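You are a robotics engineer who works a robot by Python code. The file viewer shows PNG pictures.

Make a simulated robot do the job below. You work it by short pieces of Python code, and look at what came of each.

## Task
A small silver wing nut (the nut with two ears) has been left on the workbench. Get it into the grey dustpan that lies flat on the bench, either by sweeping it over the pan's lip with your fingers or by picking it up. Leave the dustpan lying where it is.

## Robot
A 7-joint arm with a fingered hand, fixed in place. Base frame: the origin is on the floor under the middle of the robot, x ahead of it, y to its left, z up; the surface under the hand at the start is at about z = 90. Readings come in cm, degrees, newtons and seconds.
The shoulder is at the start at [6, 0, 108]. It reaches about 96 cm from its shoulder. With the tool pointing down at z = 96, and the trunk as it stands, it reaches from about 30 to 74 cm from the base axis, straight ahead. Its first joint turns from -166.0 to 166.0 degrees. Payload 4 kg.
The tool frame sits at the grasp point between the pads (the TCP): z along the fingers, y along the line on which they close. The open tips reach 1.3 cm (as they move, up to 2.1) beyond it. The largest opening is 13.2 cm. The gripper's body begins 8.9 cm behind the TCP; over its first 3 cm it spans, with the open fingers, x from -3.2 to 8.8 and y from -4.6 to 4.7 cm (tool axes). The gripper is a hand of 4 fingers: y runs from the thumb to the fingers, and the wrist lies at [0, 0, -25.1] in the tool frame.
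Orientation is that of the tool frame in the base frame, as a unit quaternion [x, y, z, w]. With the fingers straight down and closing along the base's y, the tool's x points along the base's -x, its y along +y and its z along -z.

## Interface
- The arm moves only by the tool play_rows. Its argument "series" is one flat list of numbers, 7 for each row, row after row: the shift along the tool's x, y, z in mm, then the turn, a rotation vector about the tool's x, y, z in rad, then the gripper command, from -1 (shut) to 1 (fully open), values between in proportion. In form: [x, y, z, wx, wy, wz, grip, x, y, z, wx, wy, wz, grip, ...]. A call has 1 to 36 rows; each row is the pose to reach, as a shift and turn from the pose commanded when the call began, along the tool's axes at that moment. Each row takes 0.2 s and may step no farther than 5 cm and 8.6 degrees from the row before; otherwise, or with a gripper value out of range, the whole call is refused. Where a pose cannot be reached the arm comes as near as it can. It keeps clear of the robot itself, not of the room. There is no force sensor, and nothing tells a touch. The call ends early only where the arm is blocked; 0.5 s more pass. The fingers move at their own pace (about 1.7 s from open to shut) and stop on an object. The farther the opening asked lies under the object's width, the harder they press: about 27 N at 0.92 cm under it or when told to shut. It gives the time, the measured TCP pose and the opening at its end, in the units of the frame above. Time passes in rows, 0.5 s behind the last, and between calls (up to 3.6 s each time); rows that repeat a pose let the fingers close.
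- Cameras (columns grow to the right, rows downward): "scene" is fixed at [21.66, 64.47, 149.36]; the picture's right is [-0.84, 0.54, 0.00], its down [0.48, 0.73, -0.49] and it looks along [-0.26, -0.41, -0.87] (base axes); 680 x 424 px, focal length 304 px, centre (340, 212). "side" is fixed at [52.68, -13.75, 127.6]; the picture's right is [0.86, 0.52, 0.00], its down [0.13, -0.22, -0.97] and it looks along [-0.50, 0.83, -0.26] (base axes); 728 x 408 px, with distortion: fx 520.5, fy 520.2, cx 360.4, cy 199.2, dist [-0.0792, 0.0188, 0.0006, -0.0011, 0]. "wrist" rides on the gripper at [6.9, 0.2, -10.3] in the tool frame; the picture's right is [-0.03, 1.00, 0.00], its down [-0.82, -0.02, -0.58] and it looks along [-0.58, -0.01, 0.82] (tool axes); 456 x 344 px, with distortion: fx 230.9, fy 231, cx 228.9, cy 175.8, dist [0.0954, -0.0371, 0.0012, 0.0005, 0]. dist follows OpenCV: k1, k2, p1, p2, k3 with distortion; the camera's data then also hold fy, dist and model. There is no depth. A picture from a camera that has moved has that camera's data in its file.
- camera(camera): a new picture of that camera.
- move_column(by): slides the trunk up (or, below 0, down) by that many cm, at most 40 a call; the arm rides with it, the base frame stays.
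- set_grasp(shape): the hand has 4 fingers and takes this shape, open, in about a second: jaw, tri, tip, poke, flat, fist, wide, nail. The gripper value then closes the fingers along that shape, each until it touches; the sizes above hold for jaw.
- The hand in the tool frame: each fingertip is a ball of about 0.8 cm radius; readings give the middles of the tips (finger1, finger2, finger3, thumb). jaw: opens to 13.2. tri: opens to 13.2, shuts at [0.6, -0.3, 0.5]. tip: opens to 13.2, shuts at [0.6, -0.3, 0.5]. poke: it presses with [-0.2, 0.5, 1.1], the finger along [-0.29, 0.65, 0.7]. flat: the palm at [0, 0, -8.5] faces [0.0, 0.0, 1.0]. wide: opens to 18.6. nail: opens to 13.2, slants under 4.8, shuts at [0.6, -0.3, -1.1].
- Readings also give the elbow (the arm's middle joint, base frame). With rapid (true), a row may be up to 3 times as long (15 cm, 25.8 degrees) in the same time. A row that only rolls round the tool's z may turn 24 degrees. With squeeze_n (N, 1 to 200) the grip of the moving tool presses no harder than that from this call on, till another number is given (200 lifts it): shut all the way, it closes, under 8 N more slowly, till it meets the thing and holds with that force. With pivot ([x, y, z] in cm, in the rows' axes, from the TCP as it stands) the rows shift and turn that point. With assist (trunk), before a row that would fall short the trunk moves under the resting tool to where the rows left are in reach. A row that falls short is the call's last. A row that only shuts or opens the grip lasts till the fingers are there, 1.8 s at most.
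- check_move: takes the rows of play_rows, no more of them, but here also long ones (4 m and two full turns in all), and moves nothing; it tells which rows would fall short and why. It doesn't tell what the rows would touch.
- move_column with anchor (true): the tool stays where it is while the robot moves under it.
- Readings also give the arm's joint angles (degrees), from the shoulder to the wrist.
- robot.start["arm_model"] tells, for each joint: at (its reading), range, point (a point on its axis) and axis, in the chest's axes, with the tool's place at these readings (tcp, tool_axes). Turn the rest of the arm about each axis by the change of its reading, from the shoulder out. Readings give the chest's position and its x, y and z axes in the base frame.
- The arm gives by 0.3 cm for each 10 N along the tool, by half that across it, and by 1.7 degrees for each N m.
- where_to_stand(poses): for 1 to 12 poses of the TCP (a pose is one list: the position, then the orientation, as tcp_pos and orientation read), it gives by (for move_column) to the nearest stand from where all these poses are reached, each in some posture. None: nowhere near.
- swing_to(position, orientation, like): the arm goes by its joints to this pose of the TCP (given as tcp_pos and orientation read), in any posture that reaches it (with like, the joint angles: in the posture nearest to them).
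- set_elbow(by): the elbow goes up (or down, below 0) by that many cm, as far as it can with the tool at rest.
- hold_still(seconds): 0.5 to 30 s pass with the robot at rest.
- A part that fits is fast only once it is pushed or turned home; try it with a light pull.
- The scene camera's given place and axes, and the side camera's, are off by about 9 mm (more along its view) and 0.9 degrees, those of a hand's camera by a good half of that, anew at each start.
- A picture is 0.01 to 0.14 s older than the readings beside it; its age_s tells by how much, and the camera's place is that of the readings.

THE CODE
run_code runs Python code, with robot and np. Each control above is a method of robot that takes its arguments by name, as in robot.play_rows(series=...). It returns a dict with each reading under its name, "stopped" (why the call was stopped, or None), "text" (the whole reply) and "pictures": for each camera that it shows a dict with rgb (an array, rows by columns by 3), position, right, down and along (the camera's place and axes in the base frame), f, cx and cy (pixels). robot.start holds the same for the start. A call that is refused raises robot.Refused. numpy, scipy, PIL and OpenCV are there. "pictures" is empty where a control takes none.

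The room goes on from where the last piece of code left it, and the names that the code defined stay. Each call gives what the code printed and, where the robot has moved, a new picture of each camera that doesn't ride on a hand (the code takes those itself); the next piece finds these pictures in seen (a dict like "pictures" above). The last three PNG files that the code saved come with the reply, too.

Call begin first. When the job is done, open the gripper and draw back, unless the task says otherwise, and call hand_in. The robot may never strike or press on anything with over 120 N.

Request:
begin()

```text
The code runs in /workdir/runs/start0.
time_s: 0.0
tcp_pos: [-0.84, 45.68, 118.72]
orientation: [0.0, 1.0, -0.001, 0.0]
gripper_width: 13.18
shape: jaw
fingertips: [[1.72, 7.48, 0.48], [-1.86, 7.41, 0.48], [-1.77, -7.42, 0.52], [1.8, -7.44, 0.54]]
joint angles: [-100.8, 14.6, -3.1, 80.1, 0.8, 85.3, 7.8]
elbow: [3.46, 12.67, 142.96]
trunk travel left (down, up): [-52.5, 6.5]
chest position: [0.11, -0.01, 107.9]
chest axes: [[1.0, 0.0, -0.0001], [0.0, 1.0, -0.0001], [0.0001, 0.0001, 1.0]]
at 0 s; pictures: scene, side
```

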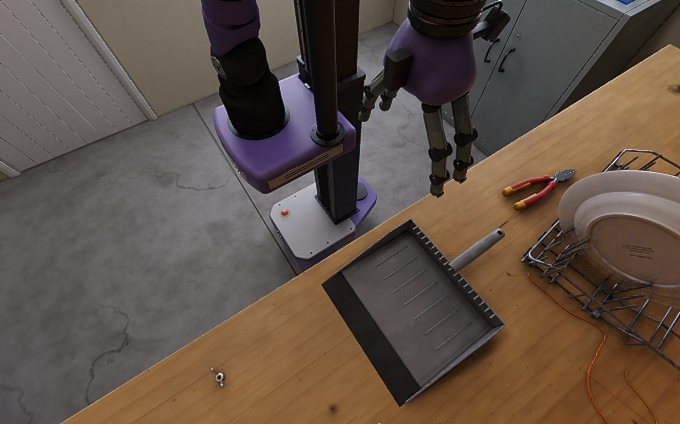

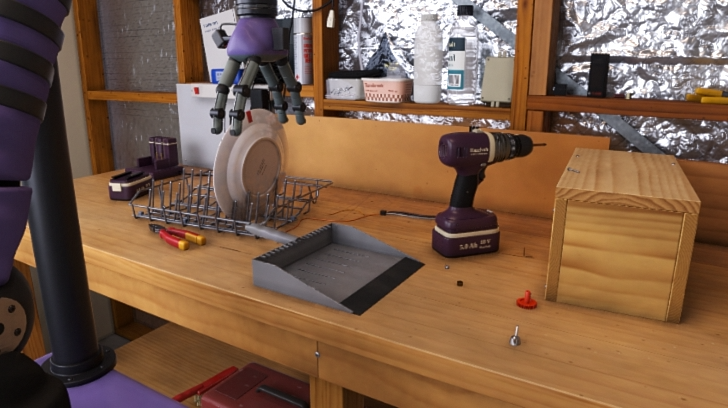

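```python
import numpy as np, cv2
from PIL import Image
S=robot.start
print(S.keys())
for k,v in S.items():
    if k not in('pictures',): print(k, v)
for n,p in S['pictures'].items():
    print(n,{k:v for k,v in p.items() if k!='rgb'})
def crop(p,x0,y0,x1,y1,s,name):
    im=Image.fromarray(p['rgb'][y0:y1,x0:x1]).resize(((x1-x0)*s,(y1-y0)*s),Image.BICUBIC); im.save(name)
crop(S['pictures']['scene'],180,340,280,420,8,'a.png')
crop(S['pictures']['side'],420,240,580,370,6,'b.png')
```

```text
dict_keys(['stopped', 'text', 'time_s', 'tcp_pos', 'orientation', 'gripper_width', 'shape', 'fingertips', 'joint angles', 'elbow', 'trunk travel left (down, up)', 'chest position', 'chest axes', 'pictures', 'arm_model'])
stopped None
text time_s: 0.0
tcp_pos: [-0.84, 45.68, 118.72]
orientation: [0.0, 1.0, -0.001, 0.0]
gripper_width: 13.18
shape: jaw
fingertips: [[1.72, 7.48, 0.48], [-1.86, 7.41, 0.48], [-1.77, -7.42, 0.52], [1.8, -7.44, 0.54]]
joint angles: [-100.8, 14.6, -3.1, 80.1, 0.8, 85.3, 7.8]
elbow: [3.46, 12.67, 142.96]
trunk travel left (down, up): [-52.5, 6.5]
chest position: [0.11, -0.01, 107.9]
chest axes: [[1.0, 0.0, -0.0001], [0.0, 1.0, -0.0001], [0.0001, 0.0001, 1.0]]
time_s 0.0
tcp_pos [-0.84, 45.68, 118.72]
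orientation [0.0, 1.0, -0.001, 0.0]
gripper_width 13.18
shape jaw
fingertips [[1.72, 7.48, 0.48], [-1.86, 7.41, 0.48], [-1.77, -7.42, 0.52], [1.8, -7.44, 0.54]]
joint angles [-100.8, 14.6, -3.1, 80.1, 0.8, 85.3, 7.8]
elbow [3.46, 12.67, 142.96]
trunk travel left (down, up) [-52.5, 6.5]
chest position [0.11, -0.01, 107.9]
chest axes [[1.0, 0.0, -0.0001], [0.0, 1.0, -0.0001], [0.0001, 0.0001, 1.0]]
arm_model {'at': [-100.84, 14.59, -3.11, 80.09, 0.79, 85.35, 7.77], 'range': [[-164.0, 164.0], [-84.0, 118.0], [-147.0, 147.0], [2.0, 147.0], [-164.0, 164.0], [-115.0, 115.0], [-172.0, 172.0]], 'point': [[5.99, -0.01, -16.54], [5.99, -0.01, 0.02], [5.47, 2.73, 10.75], [3.76, 12.73, 34.85], [2.24, 23.46, 37.73], [-0.78, 45.65, 35.91], [-0.78, 45.65, 28.91]], 'axis': [[0.0001, 0.0001, -1.0], [-0.9822, -0.1881, -0.0001], [-0.0474, 0.2473, 0.9678], [-0.9906, -0.1362, -0.0138], [-0.1346, 0.9876, -0.0811], [-0.9908, -0.1351, 0.0], [0.0, 0.0, -1.0]], 'slides': [False, False, False, False, False, False, False], 'tcp': [-0.78, 45.65, 10.77], 'tool_axes': [[-1.0, 0.0001, 0.0], [0.0001, 1.0, 0.0], [0.0, 0.0, -1.0]]}
scene {'position': array([ 21.66,  64.47, 149.36]), 'right': array([-0.8388,  0.5445,  0.    ]), 'down': array([ 0.4757,  0.7328, -0.4865]), 'along': array([-0.2649, -0.4081, -0.8737]), 'f': 304.1, 'cx': 340.0, 'cy': 212.0, 'age_s': 0.031}
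wrist {'position': array([ -7.67,  45.88, 129.01]), 'right': array([ 0.027 ,  0.9997, -0.0023]), 'down': array([ 0.8157, -0.0207,  0.578 ]), 'along': array([ 0.5777, -0.0175, -0.816 ]), 'f': 230.9, 'cx': 228.9, 'cy': 175.8, 'fy': 231.0, 'dist': array([ 0.0954, -0.0371,  0.0012,  0.0005,  0.    ]), 'model': 'radial', 'age_s': 0.05}
side {'position': array([ 52.68, -13.75, 127.6 ]), 'right': array([0.8551, 0.5185, 0.    ]), 'down': array([ 0.1326, -0.2186, -0.9668]), 'along': array([-0.5013,  0.8266, -0.2557]), 'f': 520.5, 'cx': 360.4, 'cy': 199.2, 'fy': 520.2, 'dist': array([-0.0792,  0.0188,  0.0006, -0.0011,  0.    ]), 'model': 'radial', 'age_s': 0.029}
at 0 s; pictures: a.png, b.png
```

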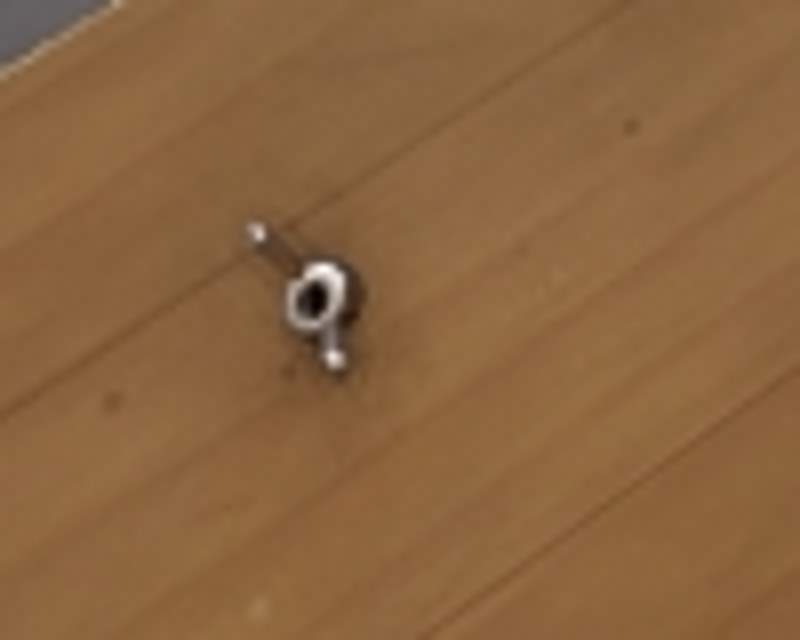

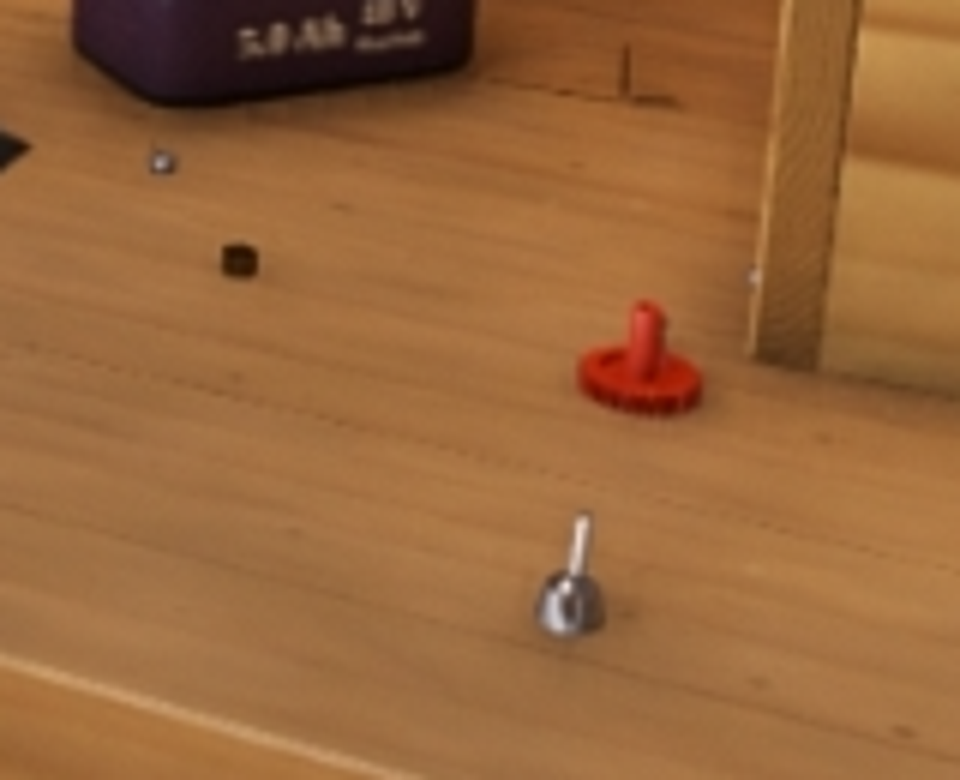

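```python
from scipy.spatial.transform import Rotation as Rot
def ray(p,u,v):
    f=p['f'];fy=p.get('fy',f)
    K=np.array([[f,0,p['cx']],[0,fy,p['cy']],[0,0,1]])
    d=p.get('dist',None)
    if d is None: x,y=(u-p['cx'])/f,(v-p['cy'])/fy
    else: x,y=cv2.undistortPoints(np.array([[[u,v]]],float),K,np.array(d,float))[0,0]
    r=np.array(p['along'])+x*np.array(p['right'])+y*np.array(p['down'])
    return np.array(p['position'],float),r/np.linalg.norm(r)
def onz(p,u,v,z):
    o,r=ray(p,u,v); return o+r*(z-o[2])/r[2]
def tri(rs):
    A=np.zeros((3,3));b=np.zeros(3)
    for o,r in rs:
        M=np.eye(3)-np.outer(r,r);A+=M;b+=M@o
    x=np.linalg.solve(A,b)
    return x,[round(float(np.linalg.norm(np.cross(x-o,r))),2) for o,r in rs]
def proj(p,X):
    X=np.atleast_2d(X)-np.array(p['position'])
    C=np.stack([X@np.array(p['right']),X@np.array(p['down']),X@np.array(p['along'])],1)
    f=p['f'];fy=p.get('fy',f)
    K=np.array([[f,0,p['cx']],[0,fy,p['cy']],[0,0,1]])
    d=np.array(p.get('dist',np.zeros(5)),float)
    return cv2.projectPoints(C,np.zeros(3),np.zeros(3),K,d)[0][:,0]
np.set_printoptions(precision=2,suppress=True)
sc=S['pictures']['scene'];sd=S['pictures']['side']
print('nut',tri([ray(sc,220.5,377.5),ray(sd,515,340)]), onz(sc,220.5,377.5,90.5),onz(sd,515,340,90.5))
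print('ears',onz(sc,212,369,92),onz(sc,222,385,92))
print('lipnear',tri([ray(sc,322,284),ray(sd,359,315)]))
print('lipfar',tri([ray(sc,400,406),ray(sd,424,264)]))
print('backnear top',tri([ray(sc,411,219),ray(sd,253,260)]))
print('backfar top',tri([ray(sc,504,324),ray(sd,332,224)]))
print('dark nut',tri([ray(sc,333,409),ray(sd,460,283)]))
print('red',onz(sd,527,304,90.3),'box',onz(sd,545,300,90),onz(sd,680,323,90),'drill',onz(sd,447,257,90),onz(sd,498,251,90))
print('edge',onz(sc,62,423,90),onz(sc,670,45,90))
Image.fromarray(S['pictures']['wrist']['rgb']).resize((912,688),Image.BICUBIC).save('a.png')
```

```text
nut (array([38.1 , 52.76, 90.21]), [0.38, 0.38]) [38.39 52.93 90.5 ] [37.9 52.  90.5]
ears [38.68 51.26 92.  ] [38.17 54.37 92.  ]
lipnear (array([15.19, 48.28, 89.93]), [0.33, 0.33])
lipfar (array([14.97, 72.72, 89.92]), [0.34, 0.34])
backnear top (array([-6.26, 48.08, 94.67]), [0.12, 0.12])
backfar top (array([-6.6 , 72.55, 94.54]), [0.04, 0.04])
dark nut (array([24.45, 67.03, 90.3 ]), [0.34, 0.34])
red [36.43 64.53 90.3 ] box [38.52 68.14 90.  ] [58.41 70.25 90.  ] drill [17.12 78.2  90.  ] [24.92 86.79 90.  ]
edge [62.43 44.99 90.  ] [-118.91   42.97   90.  ]
at 0 s; pictures: a.png
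```

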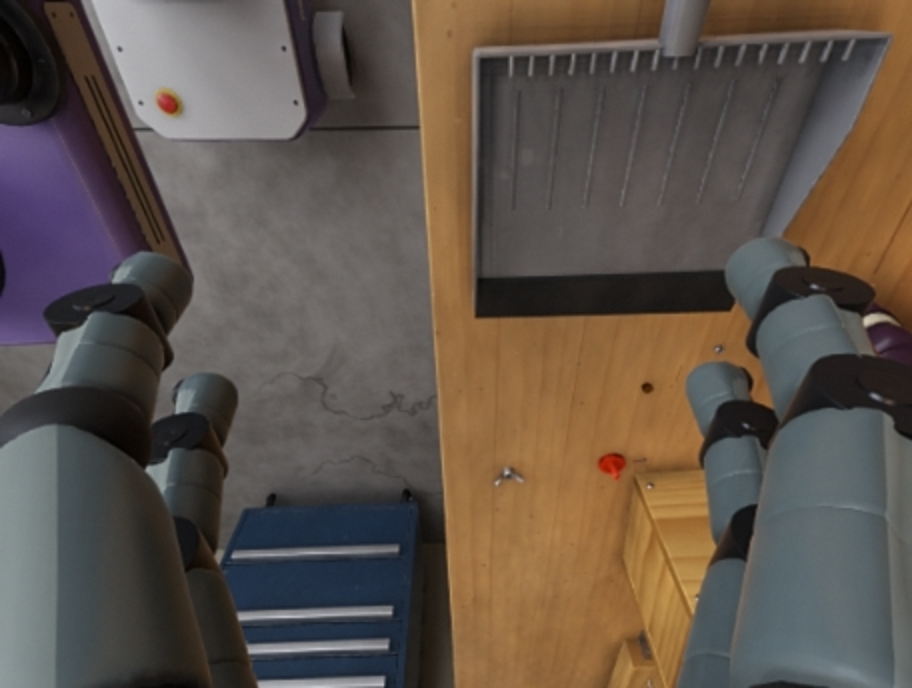

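```python
last=S
def pose():
    return np.array(last['tcp_pos'],float),Rot.from_quat(last['orientation'])
def down(yaw):  # yaw: base direction (deg) of the tool's y
    y=np.array([np.cos(np.radians(yaw)),np.sin(np.radians(yaw)),0]);z=np.array([0,0,-1.]);x=np.cross(y,z)
    return Rot.from_matrix(np.stack([x,y,z],1))
cmd=[np.array(S['tcp_pos'],float),Rot.from_quat(S['orientation'])]
grip=1.0
def rows_to(P,R=None,g=None,step=3.0,astep=7.0,extra=0):
    p0,R0=cmd
    if R is None:R=R0
    if g is None:g=grip
    d=R0.inv().apply(np.array(P,float)-p0);w=(R0.inv()*R).as_rotvec()
    n=int(max(1,np.ceil(np.linalg.norm(d)/step),np.ceil(np.degrees(np.linalg.norm(w))/astep)))
    rows=[]
    for i in list(range(1,n+1))+[n]*extra:
        rows+=list(d*10*i/n)+list(w*i/n)+[g]
    return [float(x) for x in rows],R,g
def show(r):
    print({k:r[k] for k in ('stopped','time_s','tcp_pos','orientation','gripper_width','fingertips','joint angles') if k in r})
def go(P,R=None,g=None,step=3.0,astep=7.0,extra=0,**kw):
    global last,grip
    rows,R,g=rows_to(P,R,g,step,astep,extra)
    r=robot.play_rows(series=rows,**kw);last=r;grip=g
    if r['stopped'] is None and np.linalg.norm(np.array(r['tcp_pos'])-P)<1.0: cmd[0]=np.array(P,float);cmd[1]=R
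    else: cmd[0],cmd[1]=pose();print('OFF',r['text'])
    show(r);return r
def cam(n,name=None,s=2):
    p=robot.camera(camera=n)['pictures'][n]
    if name: Image.fromarray(p['rgb']).resize((p['rgb'].shape[1]*s,p['rgb'].shape[0]*s),Image.BICUBIC).save(name)
    return p
rows,_,_=rows_to([38,52,112],down(189))
print(robot.check_move(series=rows)['text'])
```

```text
every row is in reach
fingertips at the last pose, as now bent (base frame): [[31.0, 49.1, 111.5], [30.5, 52.6, 111.5], [45.1, 54.9, 111.5], [45.7, 51.4, 111.5]]
at 0 s; pictures: scene, side
```

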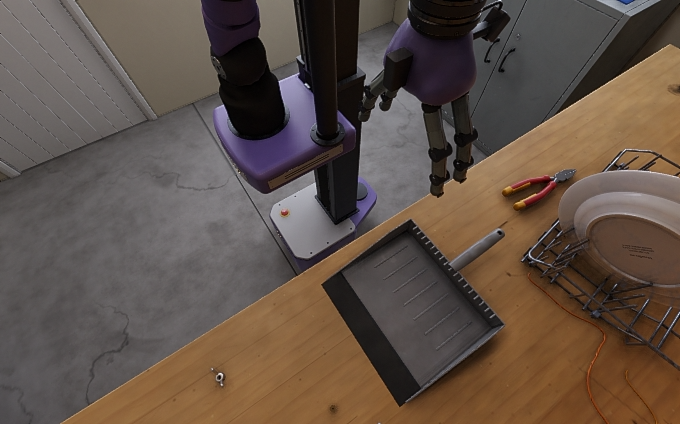

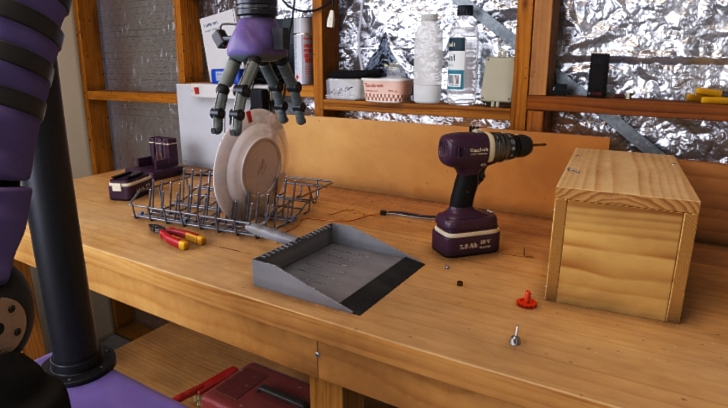

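```python
go([38,50,110],down(189))
w1=cam('wrist','a.png')
print({k:v for k,v in w1.items() if k!='rgb'})
```

```text
{'stopped': None, 'time_s': 3.5, 'tcp_pos': [38.06, 50.05, 110.03], 'orientation': [0.759, -0.651, -0.002, -0.001], 'gripper_width': 13.18, 'fingertips': [[1.72, 7.48, 0.48], [-1.86, 7.41, 0.48], [-1.77, -7.42, 0.52], [1.8, -7.44, 0.54]], 'joint angles': [-54.9, 39.1, 4.9, 56.0, -2.9, 84.9, -129.9]}
{'position': array([ 39.01,  43.16, 120.19]), 'right': array([-0.99, -0.13,  0.  ]), 'down': array([-0.11,  0.81,  0.58]), 'along': array([-0.08,  0.58, -0.81]), 'f': 230.9, 'cx': 228.9, 'cy': 175.8, 'fy': 231.0, 'dist': array([ 0.1 , -0.04,  0.  ,  0.  ,  0.  ]), 'model': 'radial', 'age_s': 0.033}
at 4 s; pictures: scene, side, a.png
```

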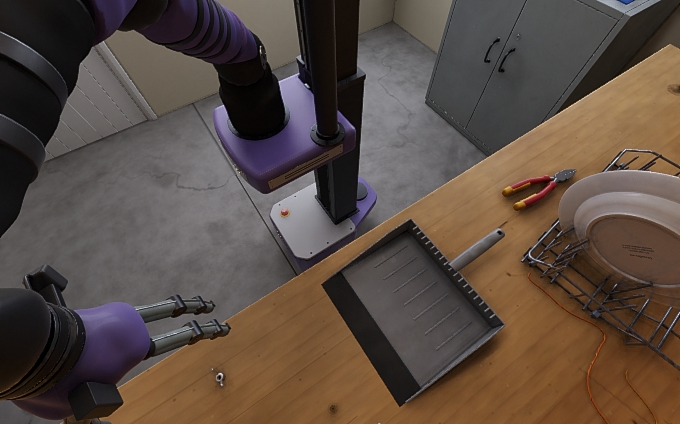

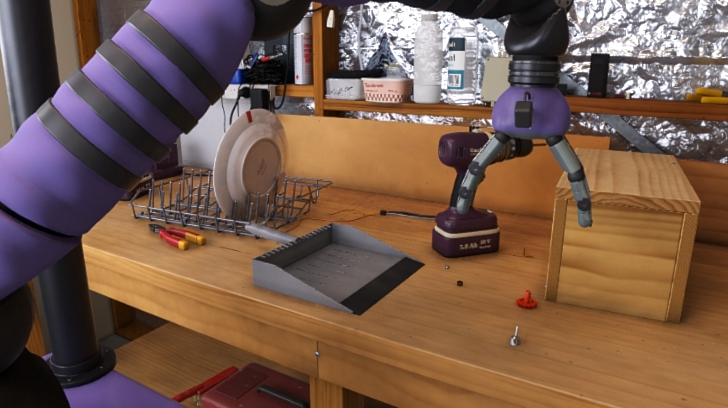

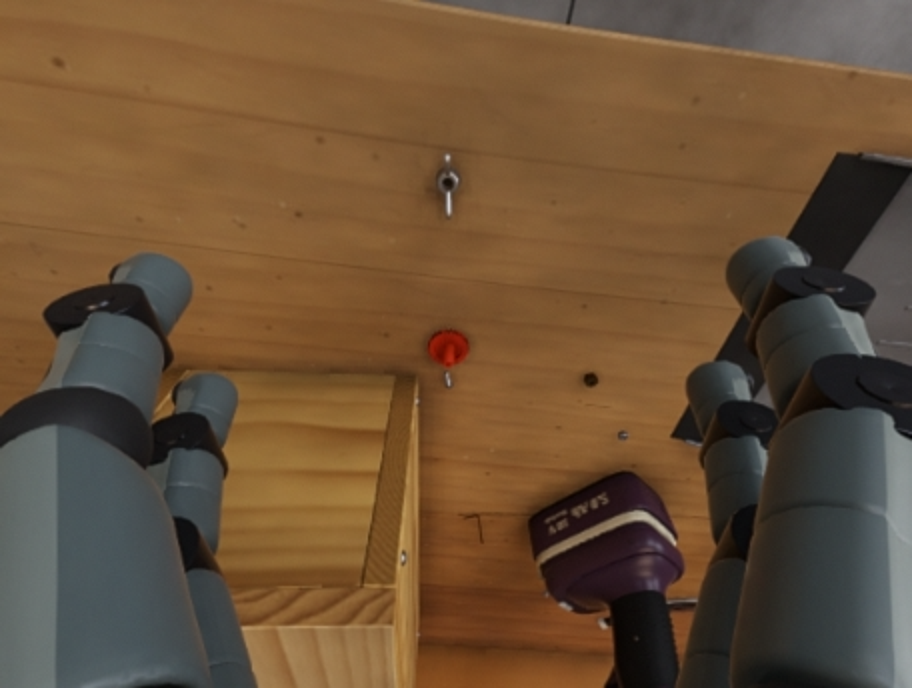

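```python
print('nut w1',onz(w1,224,91,91), 'ears',onz(w1,224,79,91.8),onz(w1,224.5,107,91.8))
r=robot.set_grasp(shape='nail');last=r;show(r)
for g in (-0.3,-0.6,-1.0):
    go(cmd[0],g=g)
    
w=cam('wrist','a.png')
go(cmd[0],g=-0.55)
w=cam('wrist','b.png')
```

```text
nut w1 [38.5  51.29 91.  ] ears [38.67 49.76 91.8 ] [38.23 52.95 91.8 ]
{'stopped': None, 'time_s': 4.4, 'tcp_pos': [38.16, 50.04, 109.81], 'orientation': [0.759, -0.651, -0.002, -0.001], 'gripper_width': 13.18, 'fingertips': [[1.72, 7.48, 0.48], [-1.86, 7.41, 0.48], [-1.77, -7.42, 0.52], [1.8, -7.44, 0.54]], 'joint angles': [-54.9, 39.2, 4.9, 56.0, -2.9, 84.8, -129.9]}
{'stopped': None, 'time_s': 6.5, 'tcp_pos': [38.16, 50.04, 109.82], 'orientation': [0.759, -0.651, -0.002, -0.001], 'gripper_width': 4.74, 'fingertips': [[1.81, 2.98, -1.08], [-1.79, 3.04, -1.02], [-1.8, -2.98, -1.16], [1.8, -3.18, -0.94]], 'joint angles': [-54.9, 39.2, 4.9, 56.1, -2.9, 84.8, -129.9]}
{'stopped': None, 'time_s': 8.0, 'tcp_pos': [38.16, 50.04, 109.82], 'orientation': [0.759, -0.651, -0.002, -0.001], 'gripper_width': 2.57, 'fingertips': [[1.74, 2.08, -1.14], [-1.81, 2.11, -1.16], [-1.8, -2.05, -1.19], [1.78, -2.14, -1.1]], 'joint angles': [-54.9, 39.2, 4.9, 56.0, -2.9, 84.8, -129.9]}
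{'stopped': None, 'time_s': 9.7, 'tcp_pos': [38.16, 50.04, 109.82], 'orientation': [0.759, -0.651, -0.002, -0.001], 'gripper_width': 0.01, 'fingertips': [[1.79, 0.44, -1.14], [-1.82, 0.59, -1.07], [-1.83, -0.58, -1.06], [1.81, -0.58, -1.15]], 'joint angles': [-54.9, 39.2, 4.9, 56.1, -2.9, 84.8, -129.9]}
{'stopped': None, 'time_s': 10.8, 'tcp_pos': [38.16, 50.04, 109.82], 'orientation': [0.759, -0.651, -0.002, -0.001], 'gripper_width': 2.91, 'fingertips': [[1.89, 2.31, -1.11], [-1.76, 2.29, -1.05], [-1.81, -2.26, -1.12], [1.85, -2.27, -1.07]], 'joint angles': [-54.9, 39.2, 4.9, 56.0, -2.9, 84.8, -129.9]}
at 11 s; pictures: scene, side, a.png, b.png
```

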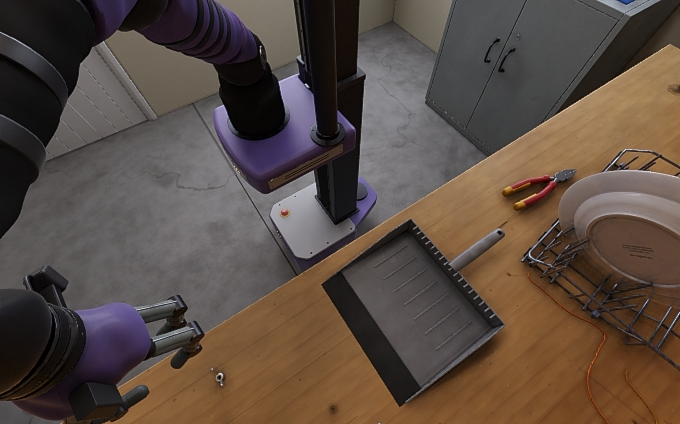

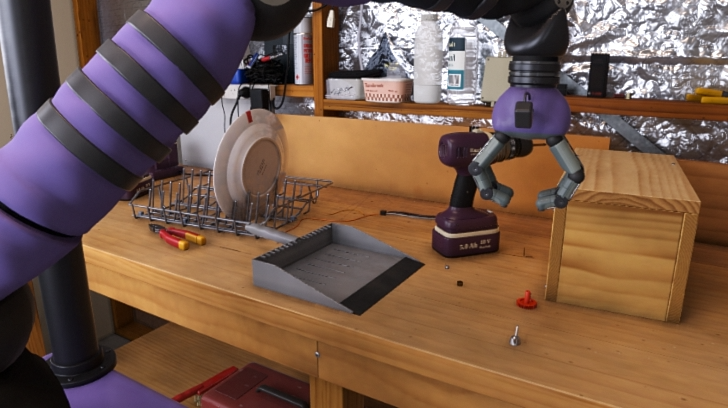

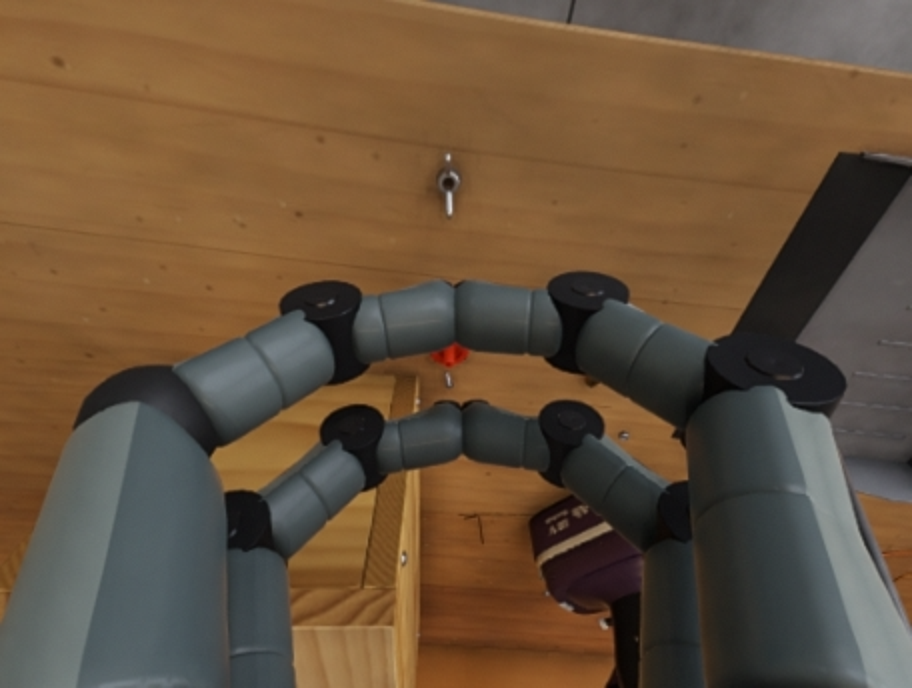

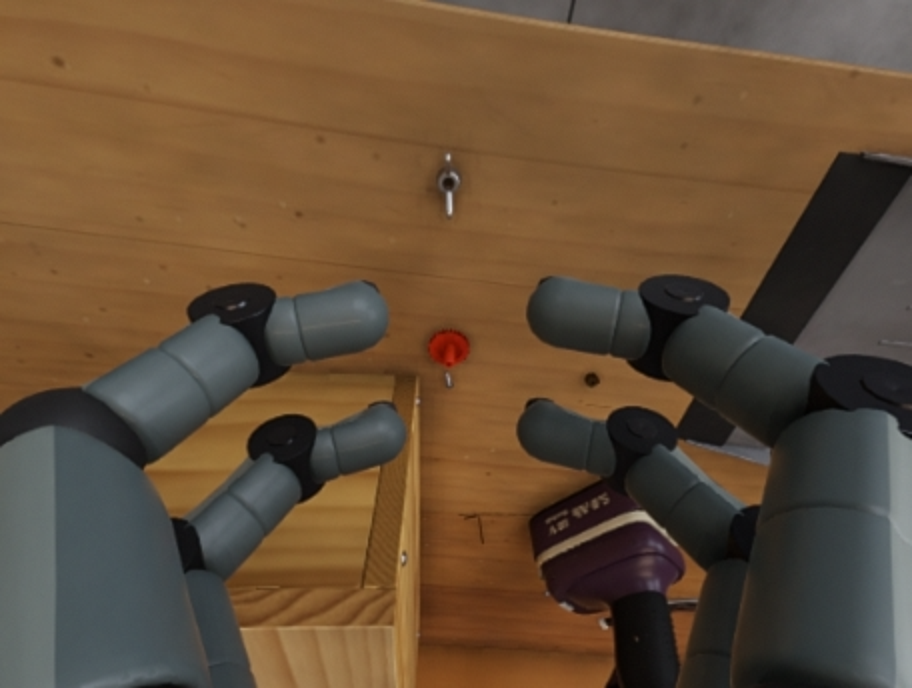

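```python
w1b=w
R=down(188)
nut=np.array([38.4,51.6,90.0])
def tcp_for(pt,z,R):
    p=pt-R.apply([1.8,0,0]);p[2]=z;return p
go(tcp_for(nut,102,R),R,step=2,extra=1)
w2=cam('wrist','a.png');l2=last
go(tcp_for(nut,95,R),R,step=1.5,extra=1)
w3=cam('wrist','b.png');l3=last
```

```text
{'stopped': None, 'time_s': 12.5, 'tcp_pos': [38.19, 53.43, 101.85], 'orientation': [0.754, -0.657, -0.001, 0.001], 'gripper_width': 2.93, 'fingertips': [[1.89, 2.31, -1.11], [-1.76, 2.29, -1.05], [-1.81, -2.26, -1.12], [1.85, -2.27, -1.07]], 'joint angles': [-57.6, 46.2, 2.6, 56.8, -1.8, 77.0, -128.0]}
{'stopped': None, 'time_s': 14.0, 'tcp_pos': [38.27, 53.36, 95.12], 'orientation': [0.754, -0.657, -0.001, 0.001], 'gripper_width': 2.93, 'fingertips': [[1.89, 2.31, -1.11], [-1.76, 2.29, -1.05], [-1.81, -2.26, -1.12], [1.85, -2.27, -1.07]], 'joint angles': [-57.2, 49.3, 3.3, 63.1, -2.6, 67.8, -127.5]}
at 14 s; pictures: scene, side, a.png, b.png
```

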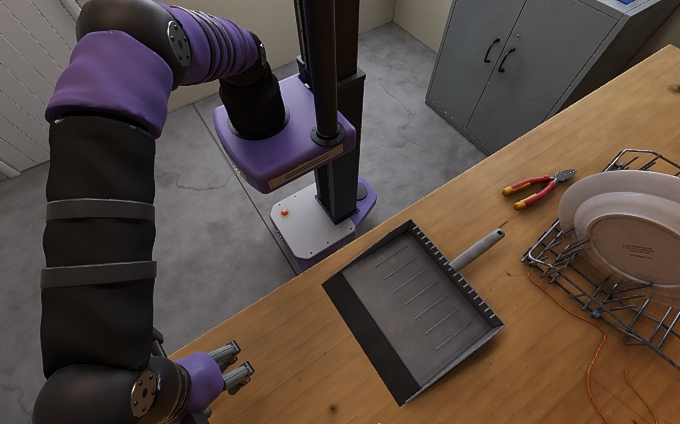

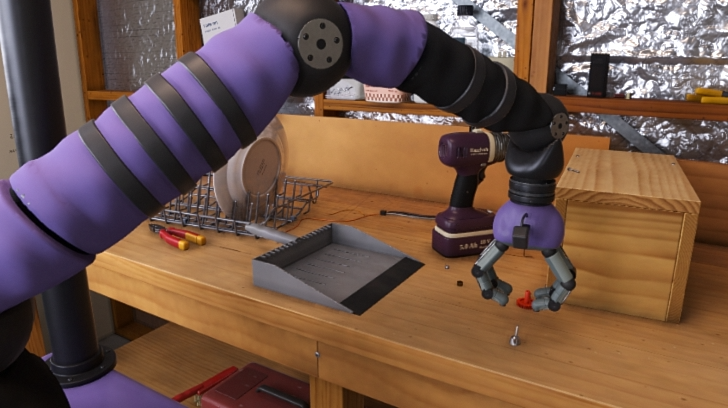

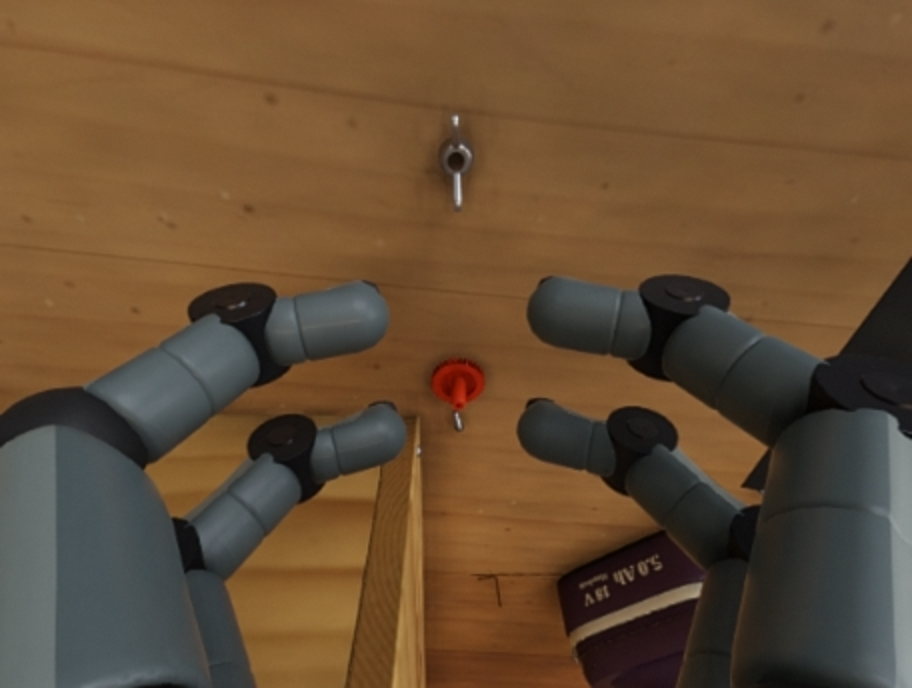

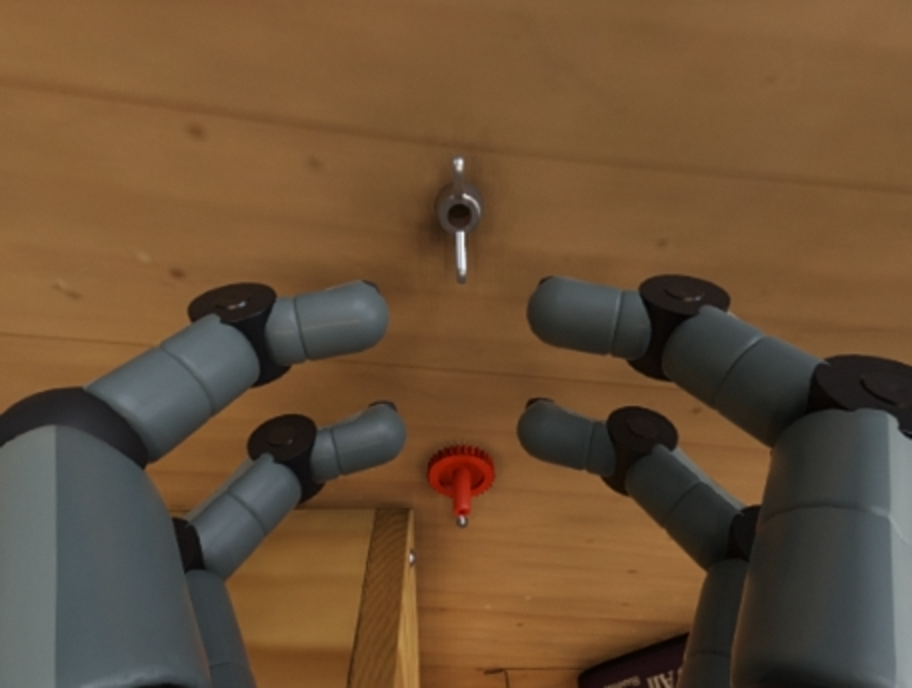

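```python
def px(u,v): return (u+.5)/2-.5,(v+.5)/2-.5
w0=S['pictures']['wrist']
print('hole',tri([ray(w1b,*px(449,183)),ray(w2,*px(456,160)),ray(w3,*px(459,213))]))
print('hole+w0',tri([ray(w0,*px(508,472)),ray(w1b,*px(449,183)),ray(w2,*px(456,160)),ray(w3,*px(459,213))]))
print('ear near',tri([ray(w1b,*px(448,157)),ray(w2,*px(455,119)),ray(w3,*px(458,161))]))
print('ear far',tri([ray(w1b,*px(450,214)),ray(w2,*px(458,207)),ray(w3,*px(462,278))]))
print('knot',tri([ray(w1b,*px(320,140)),ray(w2,*px(270,98)),ray(w3,*px(196,131))]))
print('knot2',tri([ray(w1b,*px(298,214)),ray(w2,*px(249,208)),ray(w3,*px(177,273))]))
P,Rm=pose()
tips=P+Rm.apply(np.array(last['fingertips']))
print(tips); print(proj(w3,tips)*2+.5)
for z in (90.8,91,91.2): print(onz(w3,*px(459,213),z))
im=cv2.resize(w3['rgb'],None,fx=4,fy=4,interpolation=cv2.INTER_CUBIC)
for u,v in proj(w3,tips):
    cv2.circle(im,(int(u*4+1.5),int(v*4+1.5)),4,(255,0,0),-1)
Image.fromarray(im[250:1000,550:1300]).save('a.png')
crop(seen['side'],465,250,595,370,7,'b.png')
print(proj(seen['side'],tips))
```

```text
hole (array([38.57, 50.81, 93.17]), [0.11, 0.08, 0.02])
hole+w0 (array([38.46, 51.38, 90.32]), [0.65, 0.25, 0.11, 0.36])
ear near (array([38.77, 49.3 , 94.07]), [0.13, 0.09, 0.05])
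ear far (array([38.32, 52.3 , 93.95]), [0.11, 0.1, 0.02])
knot (array([46.41, 50.28, 89.95]), [0.1, 0.17, 0.12])
knot2 (array([47.94, 54.9 , 90.22]), [0.15, 0.16, 0.14])
[[36.24 51.17 96.24]
 [35.76 54.79 96.18]
 [40.26 55.46 96.23]
 [40.77 51.84 96.18]]
[[562.35 287.42]
 [547.09 409.58]
 [376.33 416.41]
 [354.82 293.48]]
[38.44 51.6  90.8 ]
[38.45 51.53 91.  ]
[38.46 51.47 91.2 ]
[[504.9  302.04]
 [508.84 291.88]
 [542.02 296.62]
 [539.71 308.04]]
at 14 s; pictures: a.png, b.png
```

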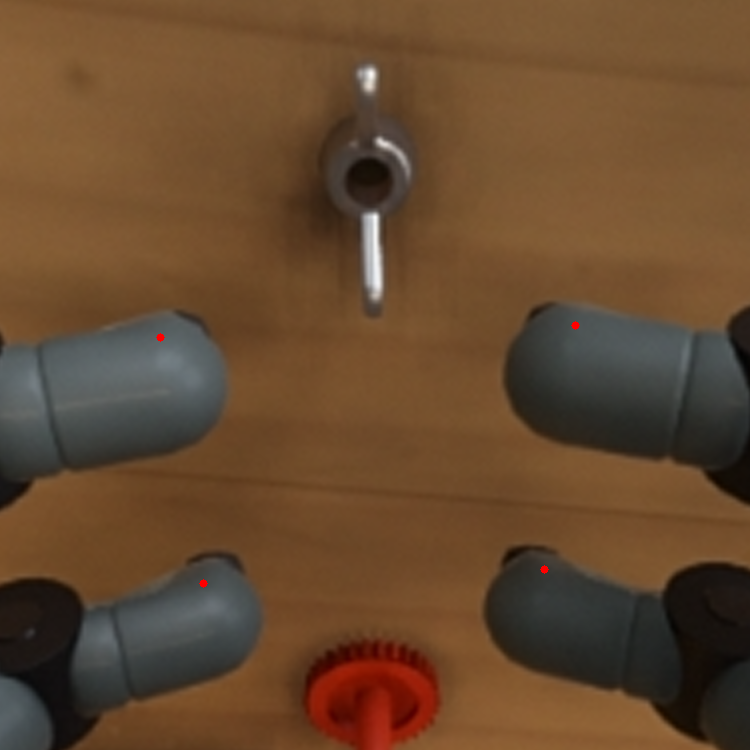

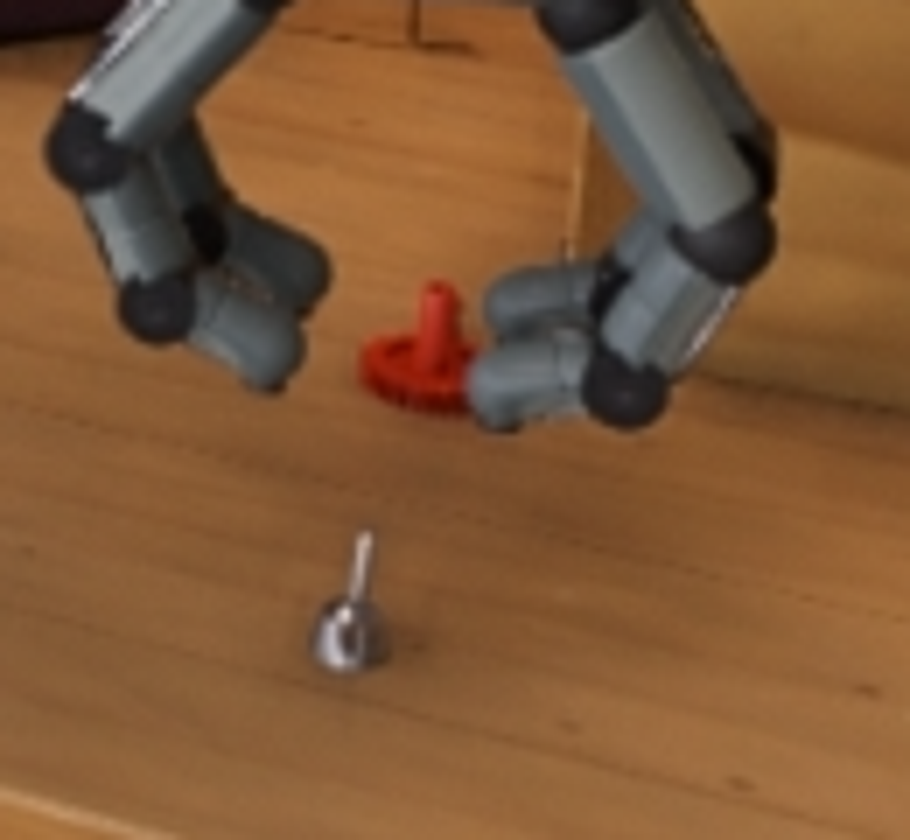

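```python
views=[(w0,S),(w2,l2),(w3,l3)]
nut=np.array([38.5,51.1,90.0])
go(tcp_for(nut,99,R),R,step=2)
Rb=down(140)
go(tcp_for(nut,99,Rb),Rb,extra=1)
w4=cam('wrist','a.png');l4=last
Rb=down(90)
go(tcp_for(nut,99,Rb)+[2,0,0],Rb,extra=1)
w5=cam('wrist','b.png');l5=last
```

```text
{'stopped': None, 'time_s': 15.0, 'tcp_pos': [38.23, 53.07, 98.98], 'orientation': [0.755, -0.656, -0.001, 0.001], 'gripper_width': 2.93, 'fingertips': [[1.89, 2.31, -1.11], [-1.76, 2.29, -1.05], [-1.81, -2.26, -1.12], [1.85, -2.27, -1.07]], 'joint angles': [-56.7, 46.9, 3.8, 60.8, -2.8, 72.5, -127.7]}
{'stopped': None, 'time_s': 16.8, 'tcp_pos': [39.67, 52.57, 99.03], 'orientation': [-0.421, 0.907, 0.002, -0.001], 'gripper_width': 2.93, 'fingertips': [[1.89, 2.31, -1.11], [-1.76, 2.29, -1.05], [-1.81, -2.26, -1.12], [1.85, -2.27, -1.07]], 'joint angles': [-60.6, 47.4, -7.0, 59.9, 5.6, 73.0, -85.7]}
{'stopped': None, 'time_s': 18.8, 'tcp_pos': [42.33, 51.12, 98.92], 'orientation': [0.0, 1.0, 0.002, -0.002], 'gripper_width': 2.93, 'fingertips': [[1.89, 2.31, -1.11], [-1.76, 2.29, -1.05], [-1.81, -2.26, -1.12], [1.85, -2.27, -1.07]], 'joint angles': [-63.0, 48.9, -18.1, 58.7, 14.3, 74.3, -43.0]}
at 19 s; pictures: scene, side, a.png, b.png
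```

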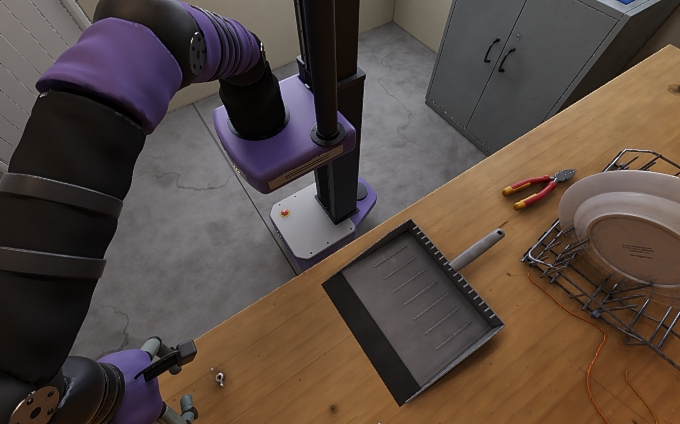

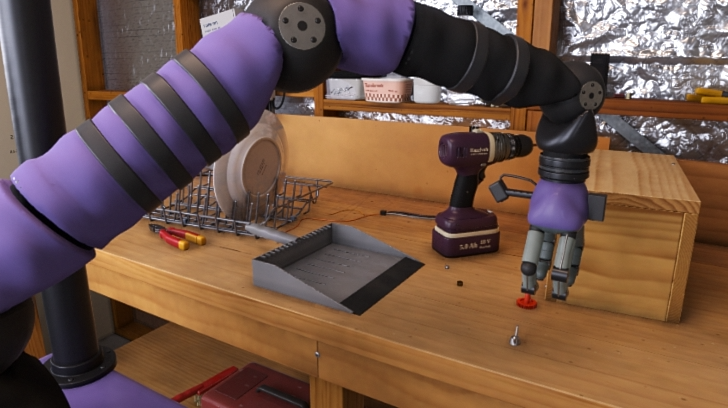

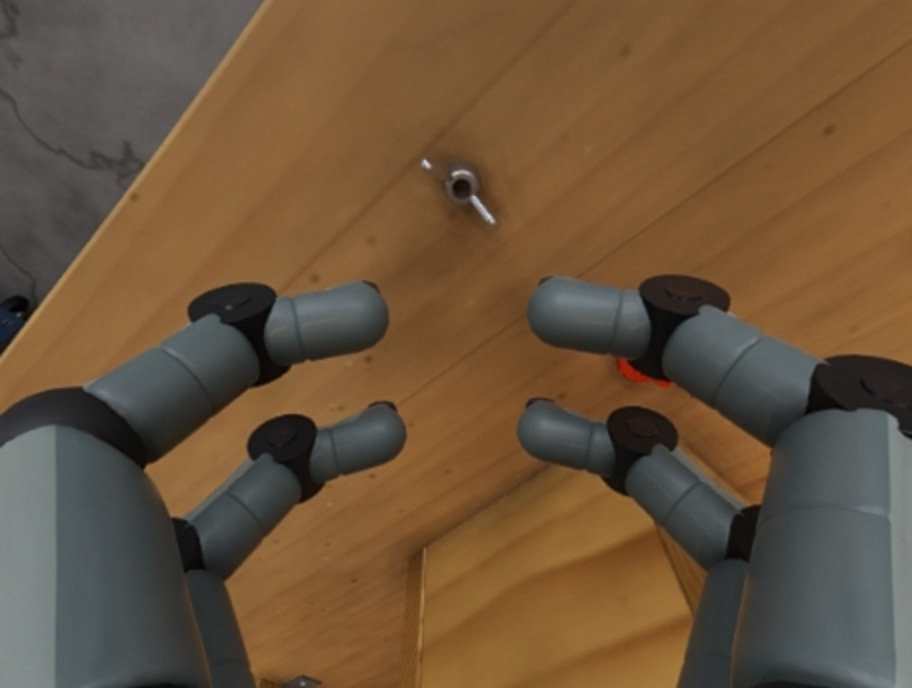

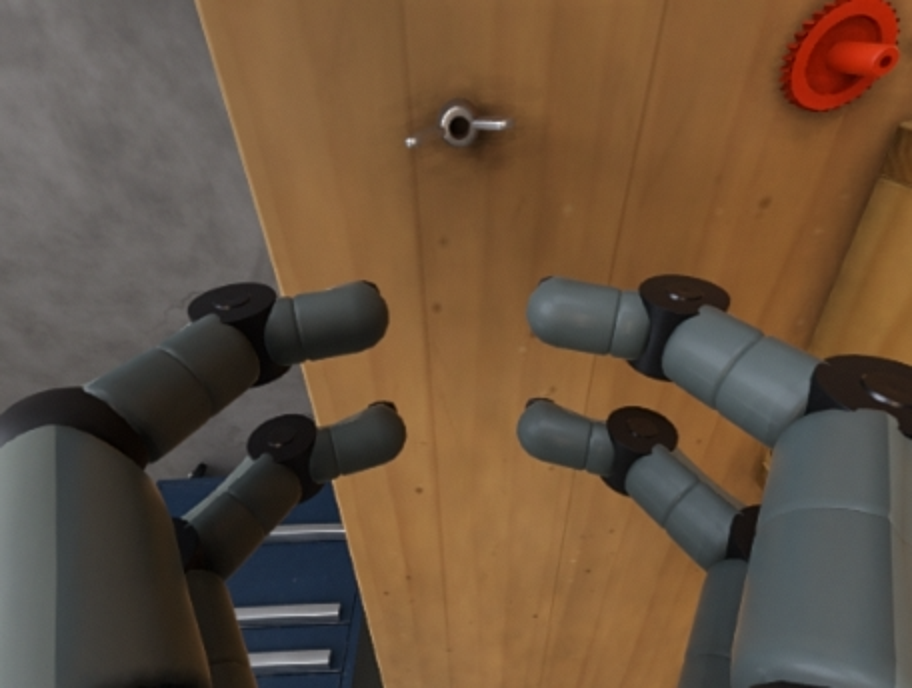

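```python
from scipy.optimize import least_squares
def corr(p,c):
    B=np.stack([p['right'],p['down'],p['along']],1)
    q=dict(p);q['position']=np.array(p['position'])+B@c[:3]
    B2=B@Rot.from_rotvec(c[3:6]).as_matrix()
    q['right'],q['down'],q['along']=B2.T
    return q
obs={'hole':[(w1b,449,183),(w2,456,160),(w3,459,213),(w4,461.5,187),(w5,459,127)],
'en':[(w1b,448,157),(w2,455,119),(w3,458,161),(w4,425,162),(w5,409,143)],
'ef':[(w1b,450,214),(w2,458,207),(w3,462,278),(w4,493,223),(w5,504,125)],
'k1':[(w1b,320,140),(w2,270,98),(w3,196,131),(w4,314,278),(w5,436,308)],
'k2':[(w1b,375,156),(w2,352,123),(w3,314,162),(w4,371,240),(w5,442,242)]}
tipobs=[(575,375),(540,608),(208,615),(160,382)]
tipobs=np.array([((u+550-1.5)/4,(v+250-1.5)/4) for u,v in tipobs])
tips3=np.array(l3['tcp_pos'])+Rot.from_quat(l3['orientation']).apply(np.array(l3['fingertips']))
names=list(obs)
def res(x):
    c=x[:6];r=[]
    for i,n in enumerate(names):
        X=x[6+3*i:9+3*i]
        for p,u,v in obs[n]: r+=list(proj(corr(p,c),X)[0]-px(u,v))
    r+=list(((proj(corr(w3,c),tips3)-tipobs)/1.5).ravel())
    r+=list(c[:3]/0.4)+list(c[3:]/0.009)
    return np.array(r)
x0=np.r_[np.zeros(6),np.concatenate([tri([ray(p,*px(u,v)) for p,u,v in obs[n]])[0] for n in names])]
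o=least_squares(res,x0);C=o.x[:6]
print(C[:3],np.degrees(C[3:]));print(dict(zip(names,o.x[6:].reshape(-1,3))));print(o.fun)
```

```text
[-0.11 -0.63  0.09] [-0.83  0.49 -0.24]
{'hole': array([38.44, 51.39, 90.15]), 'en': array([38.7 , 49.62, 91.17]), 'ef': array([38.16, 52.9 , 91.6 ]), 'k1': array([46.35, 50.16, 89.61]), 'k2': array([43.07, 50.62, 89.49])}
[ 0.82 -0.75 -0.56  1.3   0.27 -0.71 -0.49  0.8  -0.14 -0.47  0.98 -1.25
 -0.74  1.13  0.18 -0.38 -0.66  1.1  -0.21 -0.95  0.91  0.22 -0.36  0.95
  0.52 -1.29 -0.52  1.29 -0.07 -0.32  0.51 -1.38 -0.72  1.7   0.74 -0.63
 -0.54  0.74 -0.16  0.    1.07 -1.05 -0.84  1.03  0.54 -0.34 -0.78  0.56
  0.31 -0.23  0.63 -0.79  0.8  -0.42 -1.11  0.52 -0.02 -0.38 -0.26 -1.59
  0.22 -1.6   0.95 -0.47]
at 19 s; pictures: none, as the robot has not moved
```

```python
nut=np.array([38.44,51.28,90.0])
R=down(189)
go(tcp_for(nut,97,R),R,extra=1)
go(tcp_for(nut,92.0,R),R,step=1.0,extra=1)
w6=cam('wrist','a.png');l6=last
go(tcp_for(nut,90.6,R),R,step=0.5,extra=1)
w7=cam('wrist');l7=last
def tipsb(l): return np.array(l['tcp_pos'])+Rot.from_quat(l['orientation']).apply(np.array(l['fingertips']))
print(tipsb(last))
crop(w7,150,80,310,230,6,'b.png')
crop(cam('side'),465,280,575,370,8,'c.png')
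```

```text
{'stopped': None, 'time_s': 22.1, 'tcp_pos': [38.27, 53.12, 97.09], 'orientation': [0.76, -0.65, 0.001, 0.001], 'gripper_width': 2.93, 'fingertips': [[1.89, 2.31, -1.11], [-1.76, 2.29, -1.05], [-1.81, -2.26, -1.12], [1.85, -2.27, -1.07]], 'joint angles': [-56.8, 47.8, 3.9, 62.4, -3.1, 70.0, -128.4]}
{'stopped': None, 'time_s': 23.5, 'tcp_pos': [38.28, 53.13, 91.99], 'orientation': [0.759, -0.651, 0.0, 0.002], 'gripper_width': 2.93, 'fingertips': [[1.89, 2.31, -1.11], [-1.76, 2.29, -1.05], [-1.81, -2.26, -1.12], [1.85, -2.27, -1.07]], 'joint angles': [-56.5, 50.8, 4.3, 65.8, -3.8, 63.7, -127.9]}
{'stopped': None, 'time_s': 24.6, 'tcp_pos': [38.25, 53.11, 90.56], 'orientation': [0.759, -0.651, 0.0, 0.002], 'gripper_width': 2.93, 'fingertips': [[1.89, 2.31, -1.11], [-1.76, 2.29, -1.05], [-1.81, -2.26, -1.12], [1.85, -2.27, -1.07]], 'joint angles': [-57.3, 51.6, 2.7, 66.9, -2.4, 61.7, -128.6]}
[[36.26 50.89 91.68]
 [35.72 54.5  91.61]
 [40.21 55.25 91.67]
 [40.78 51.63 91.63]]
at 25 s; pictures: scene, side, a.png, b.png, c.png
```

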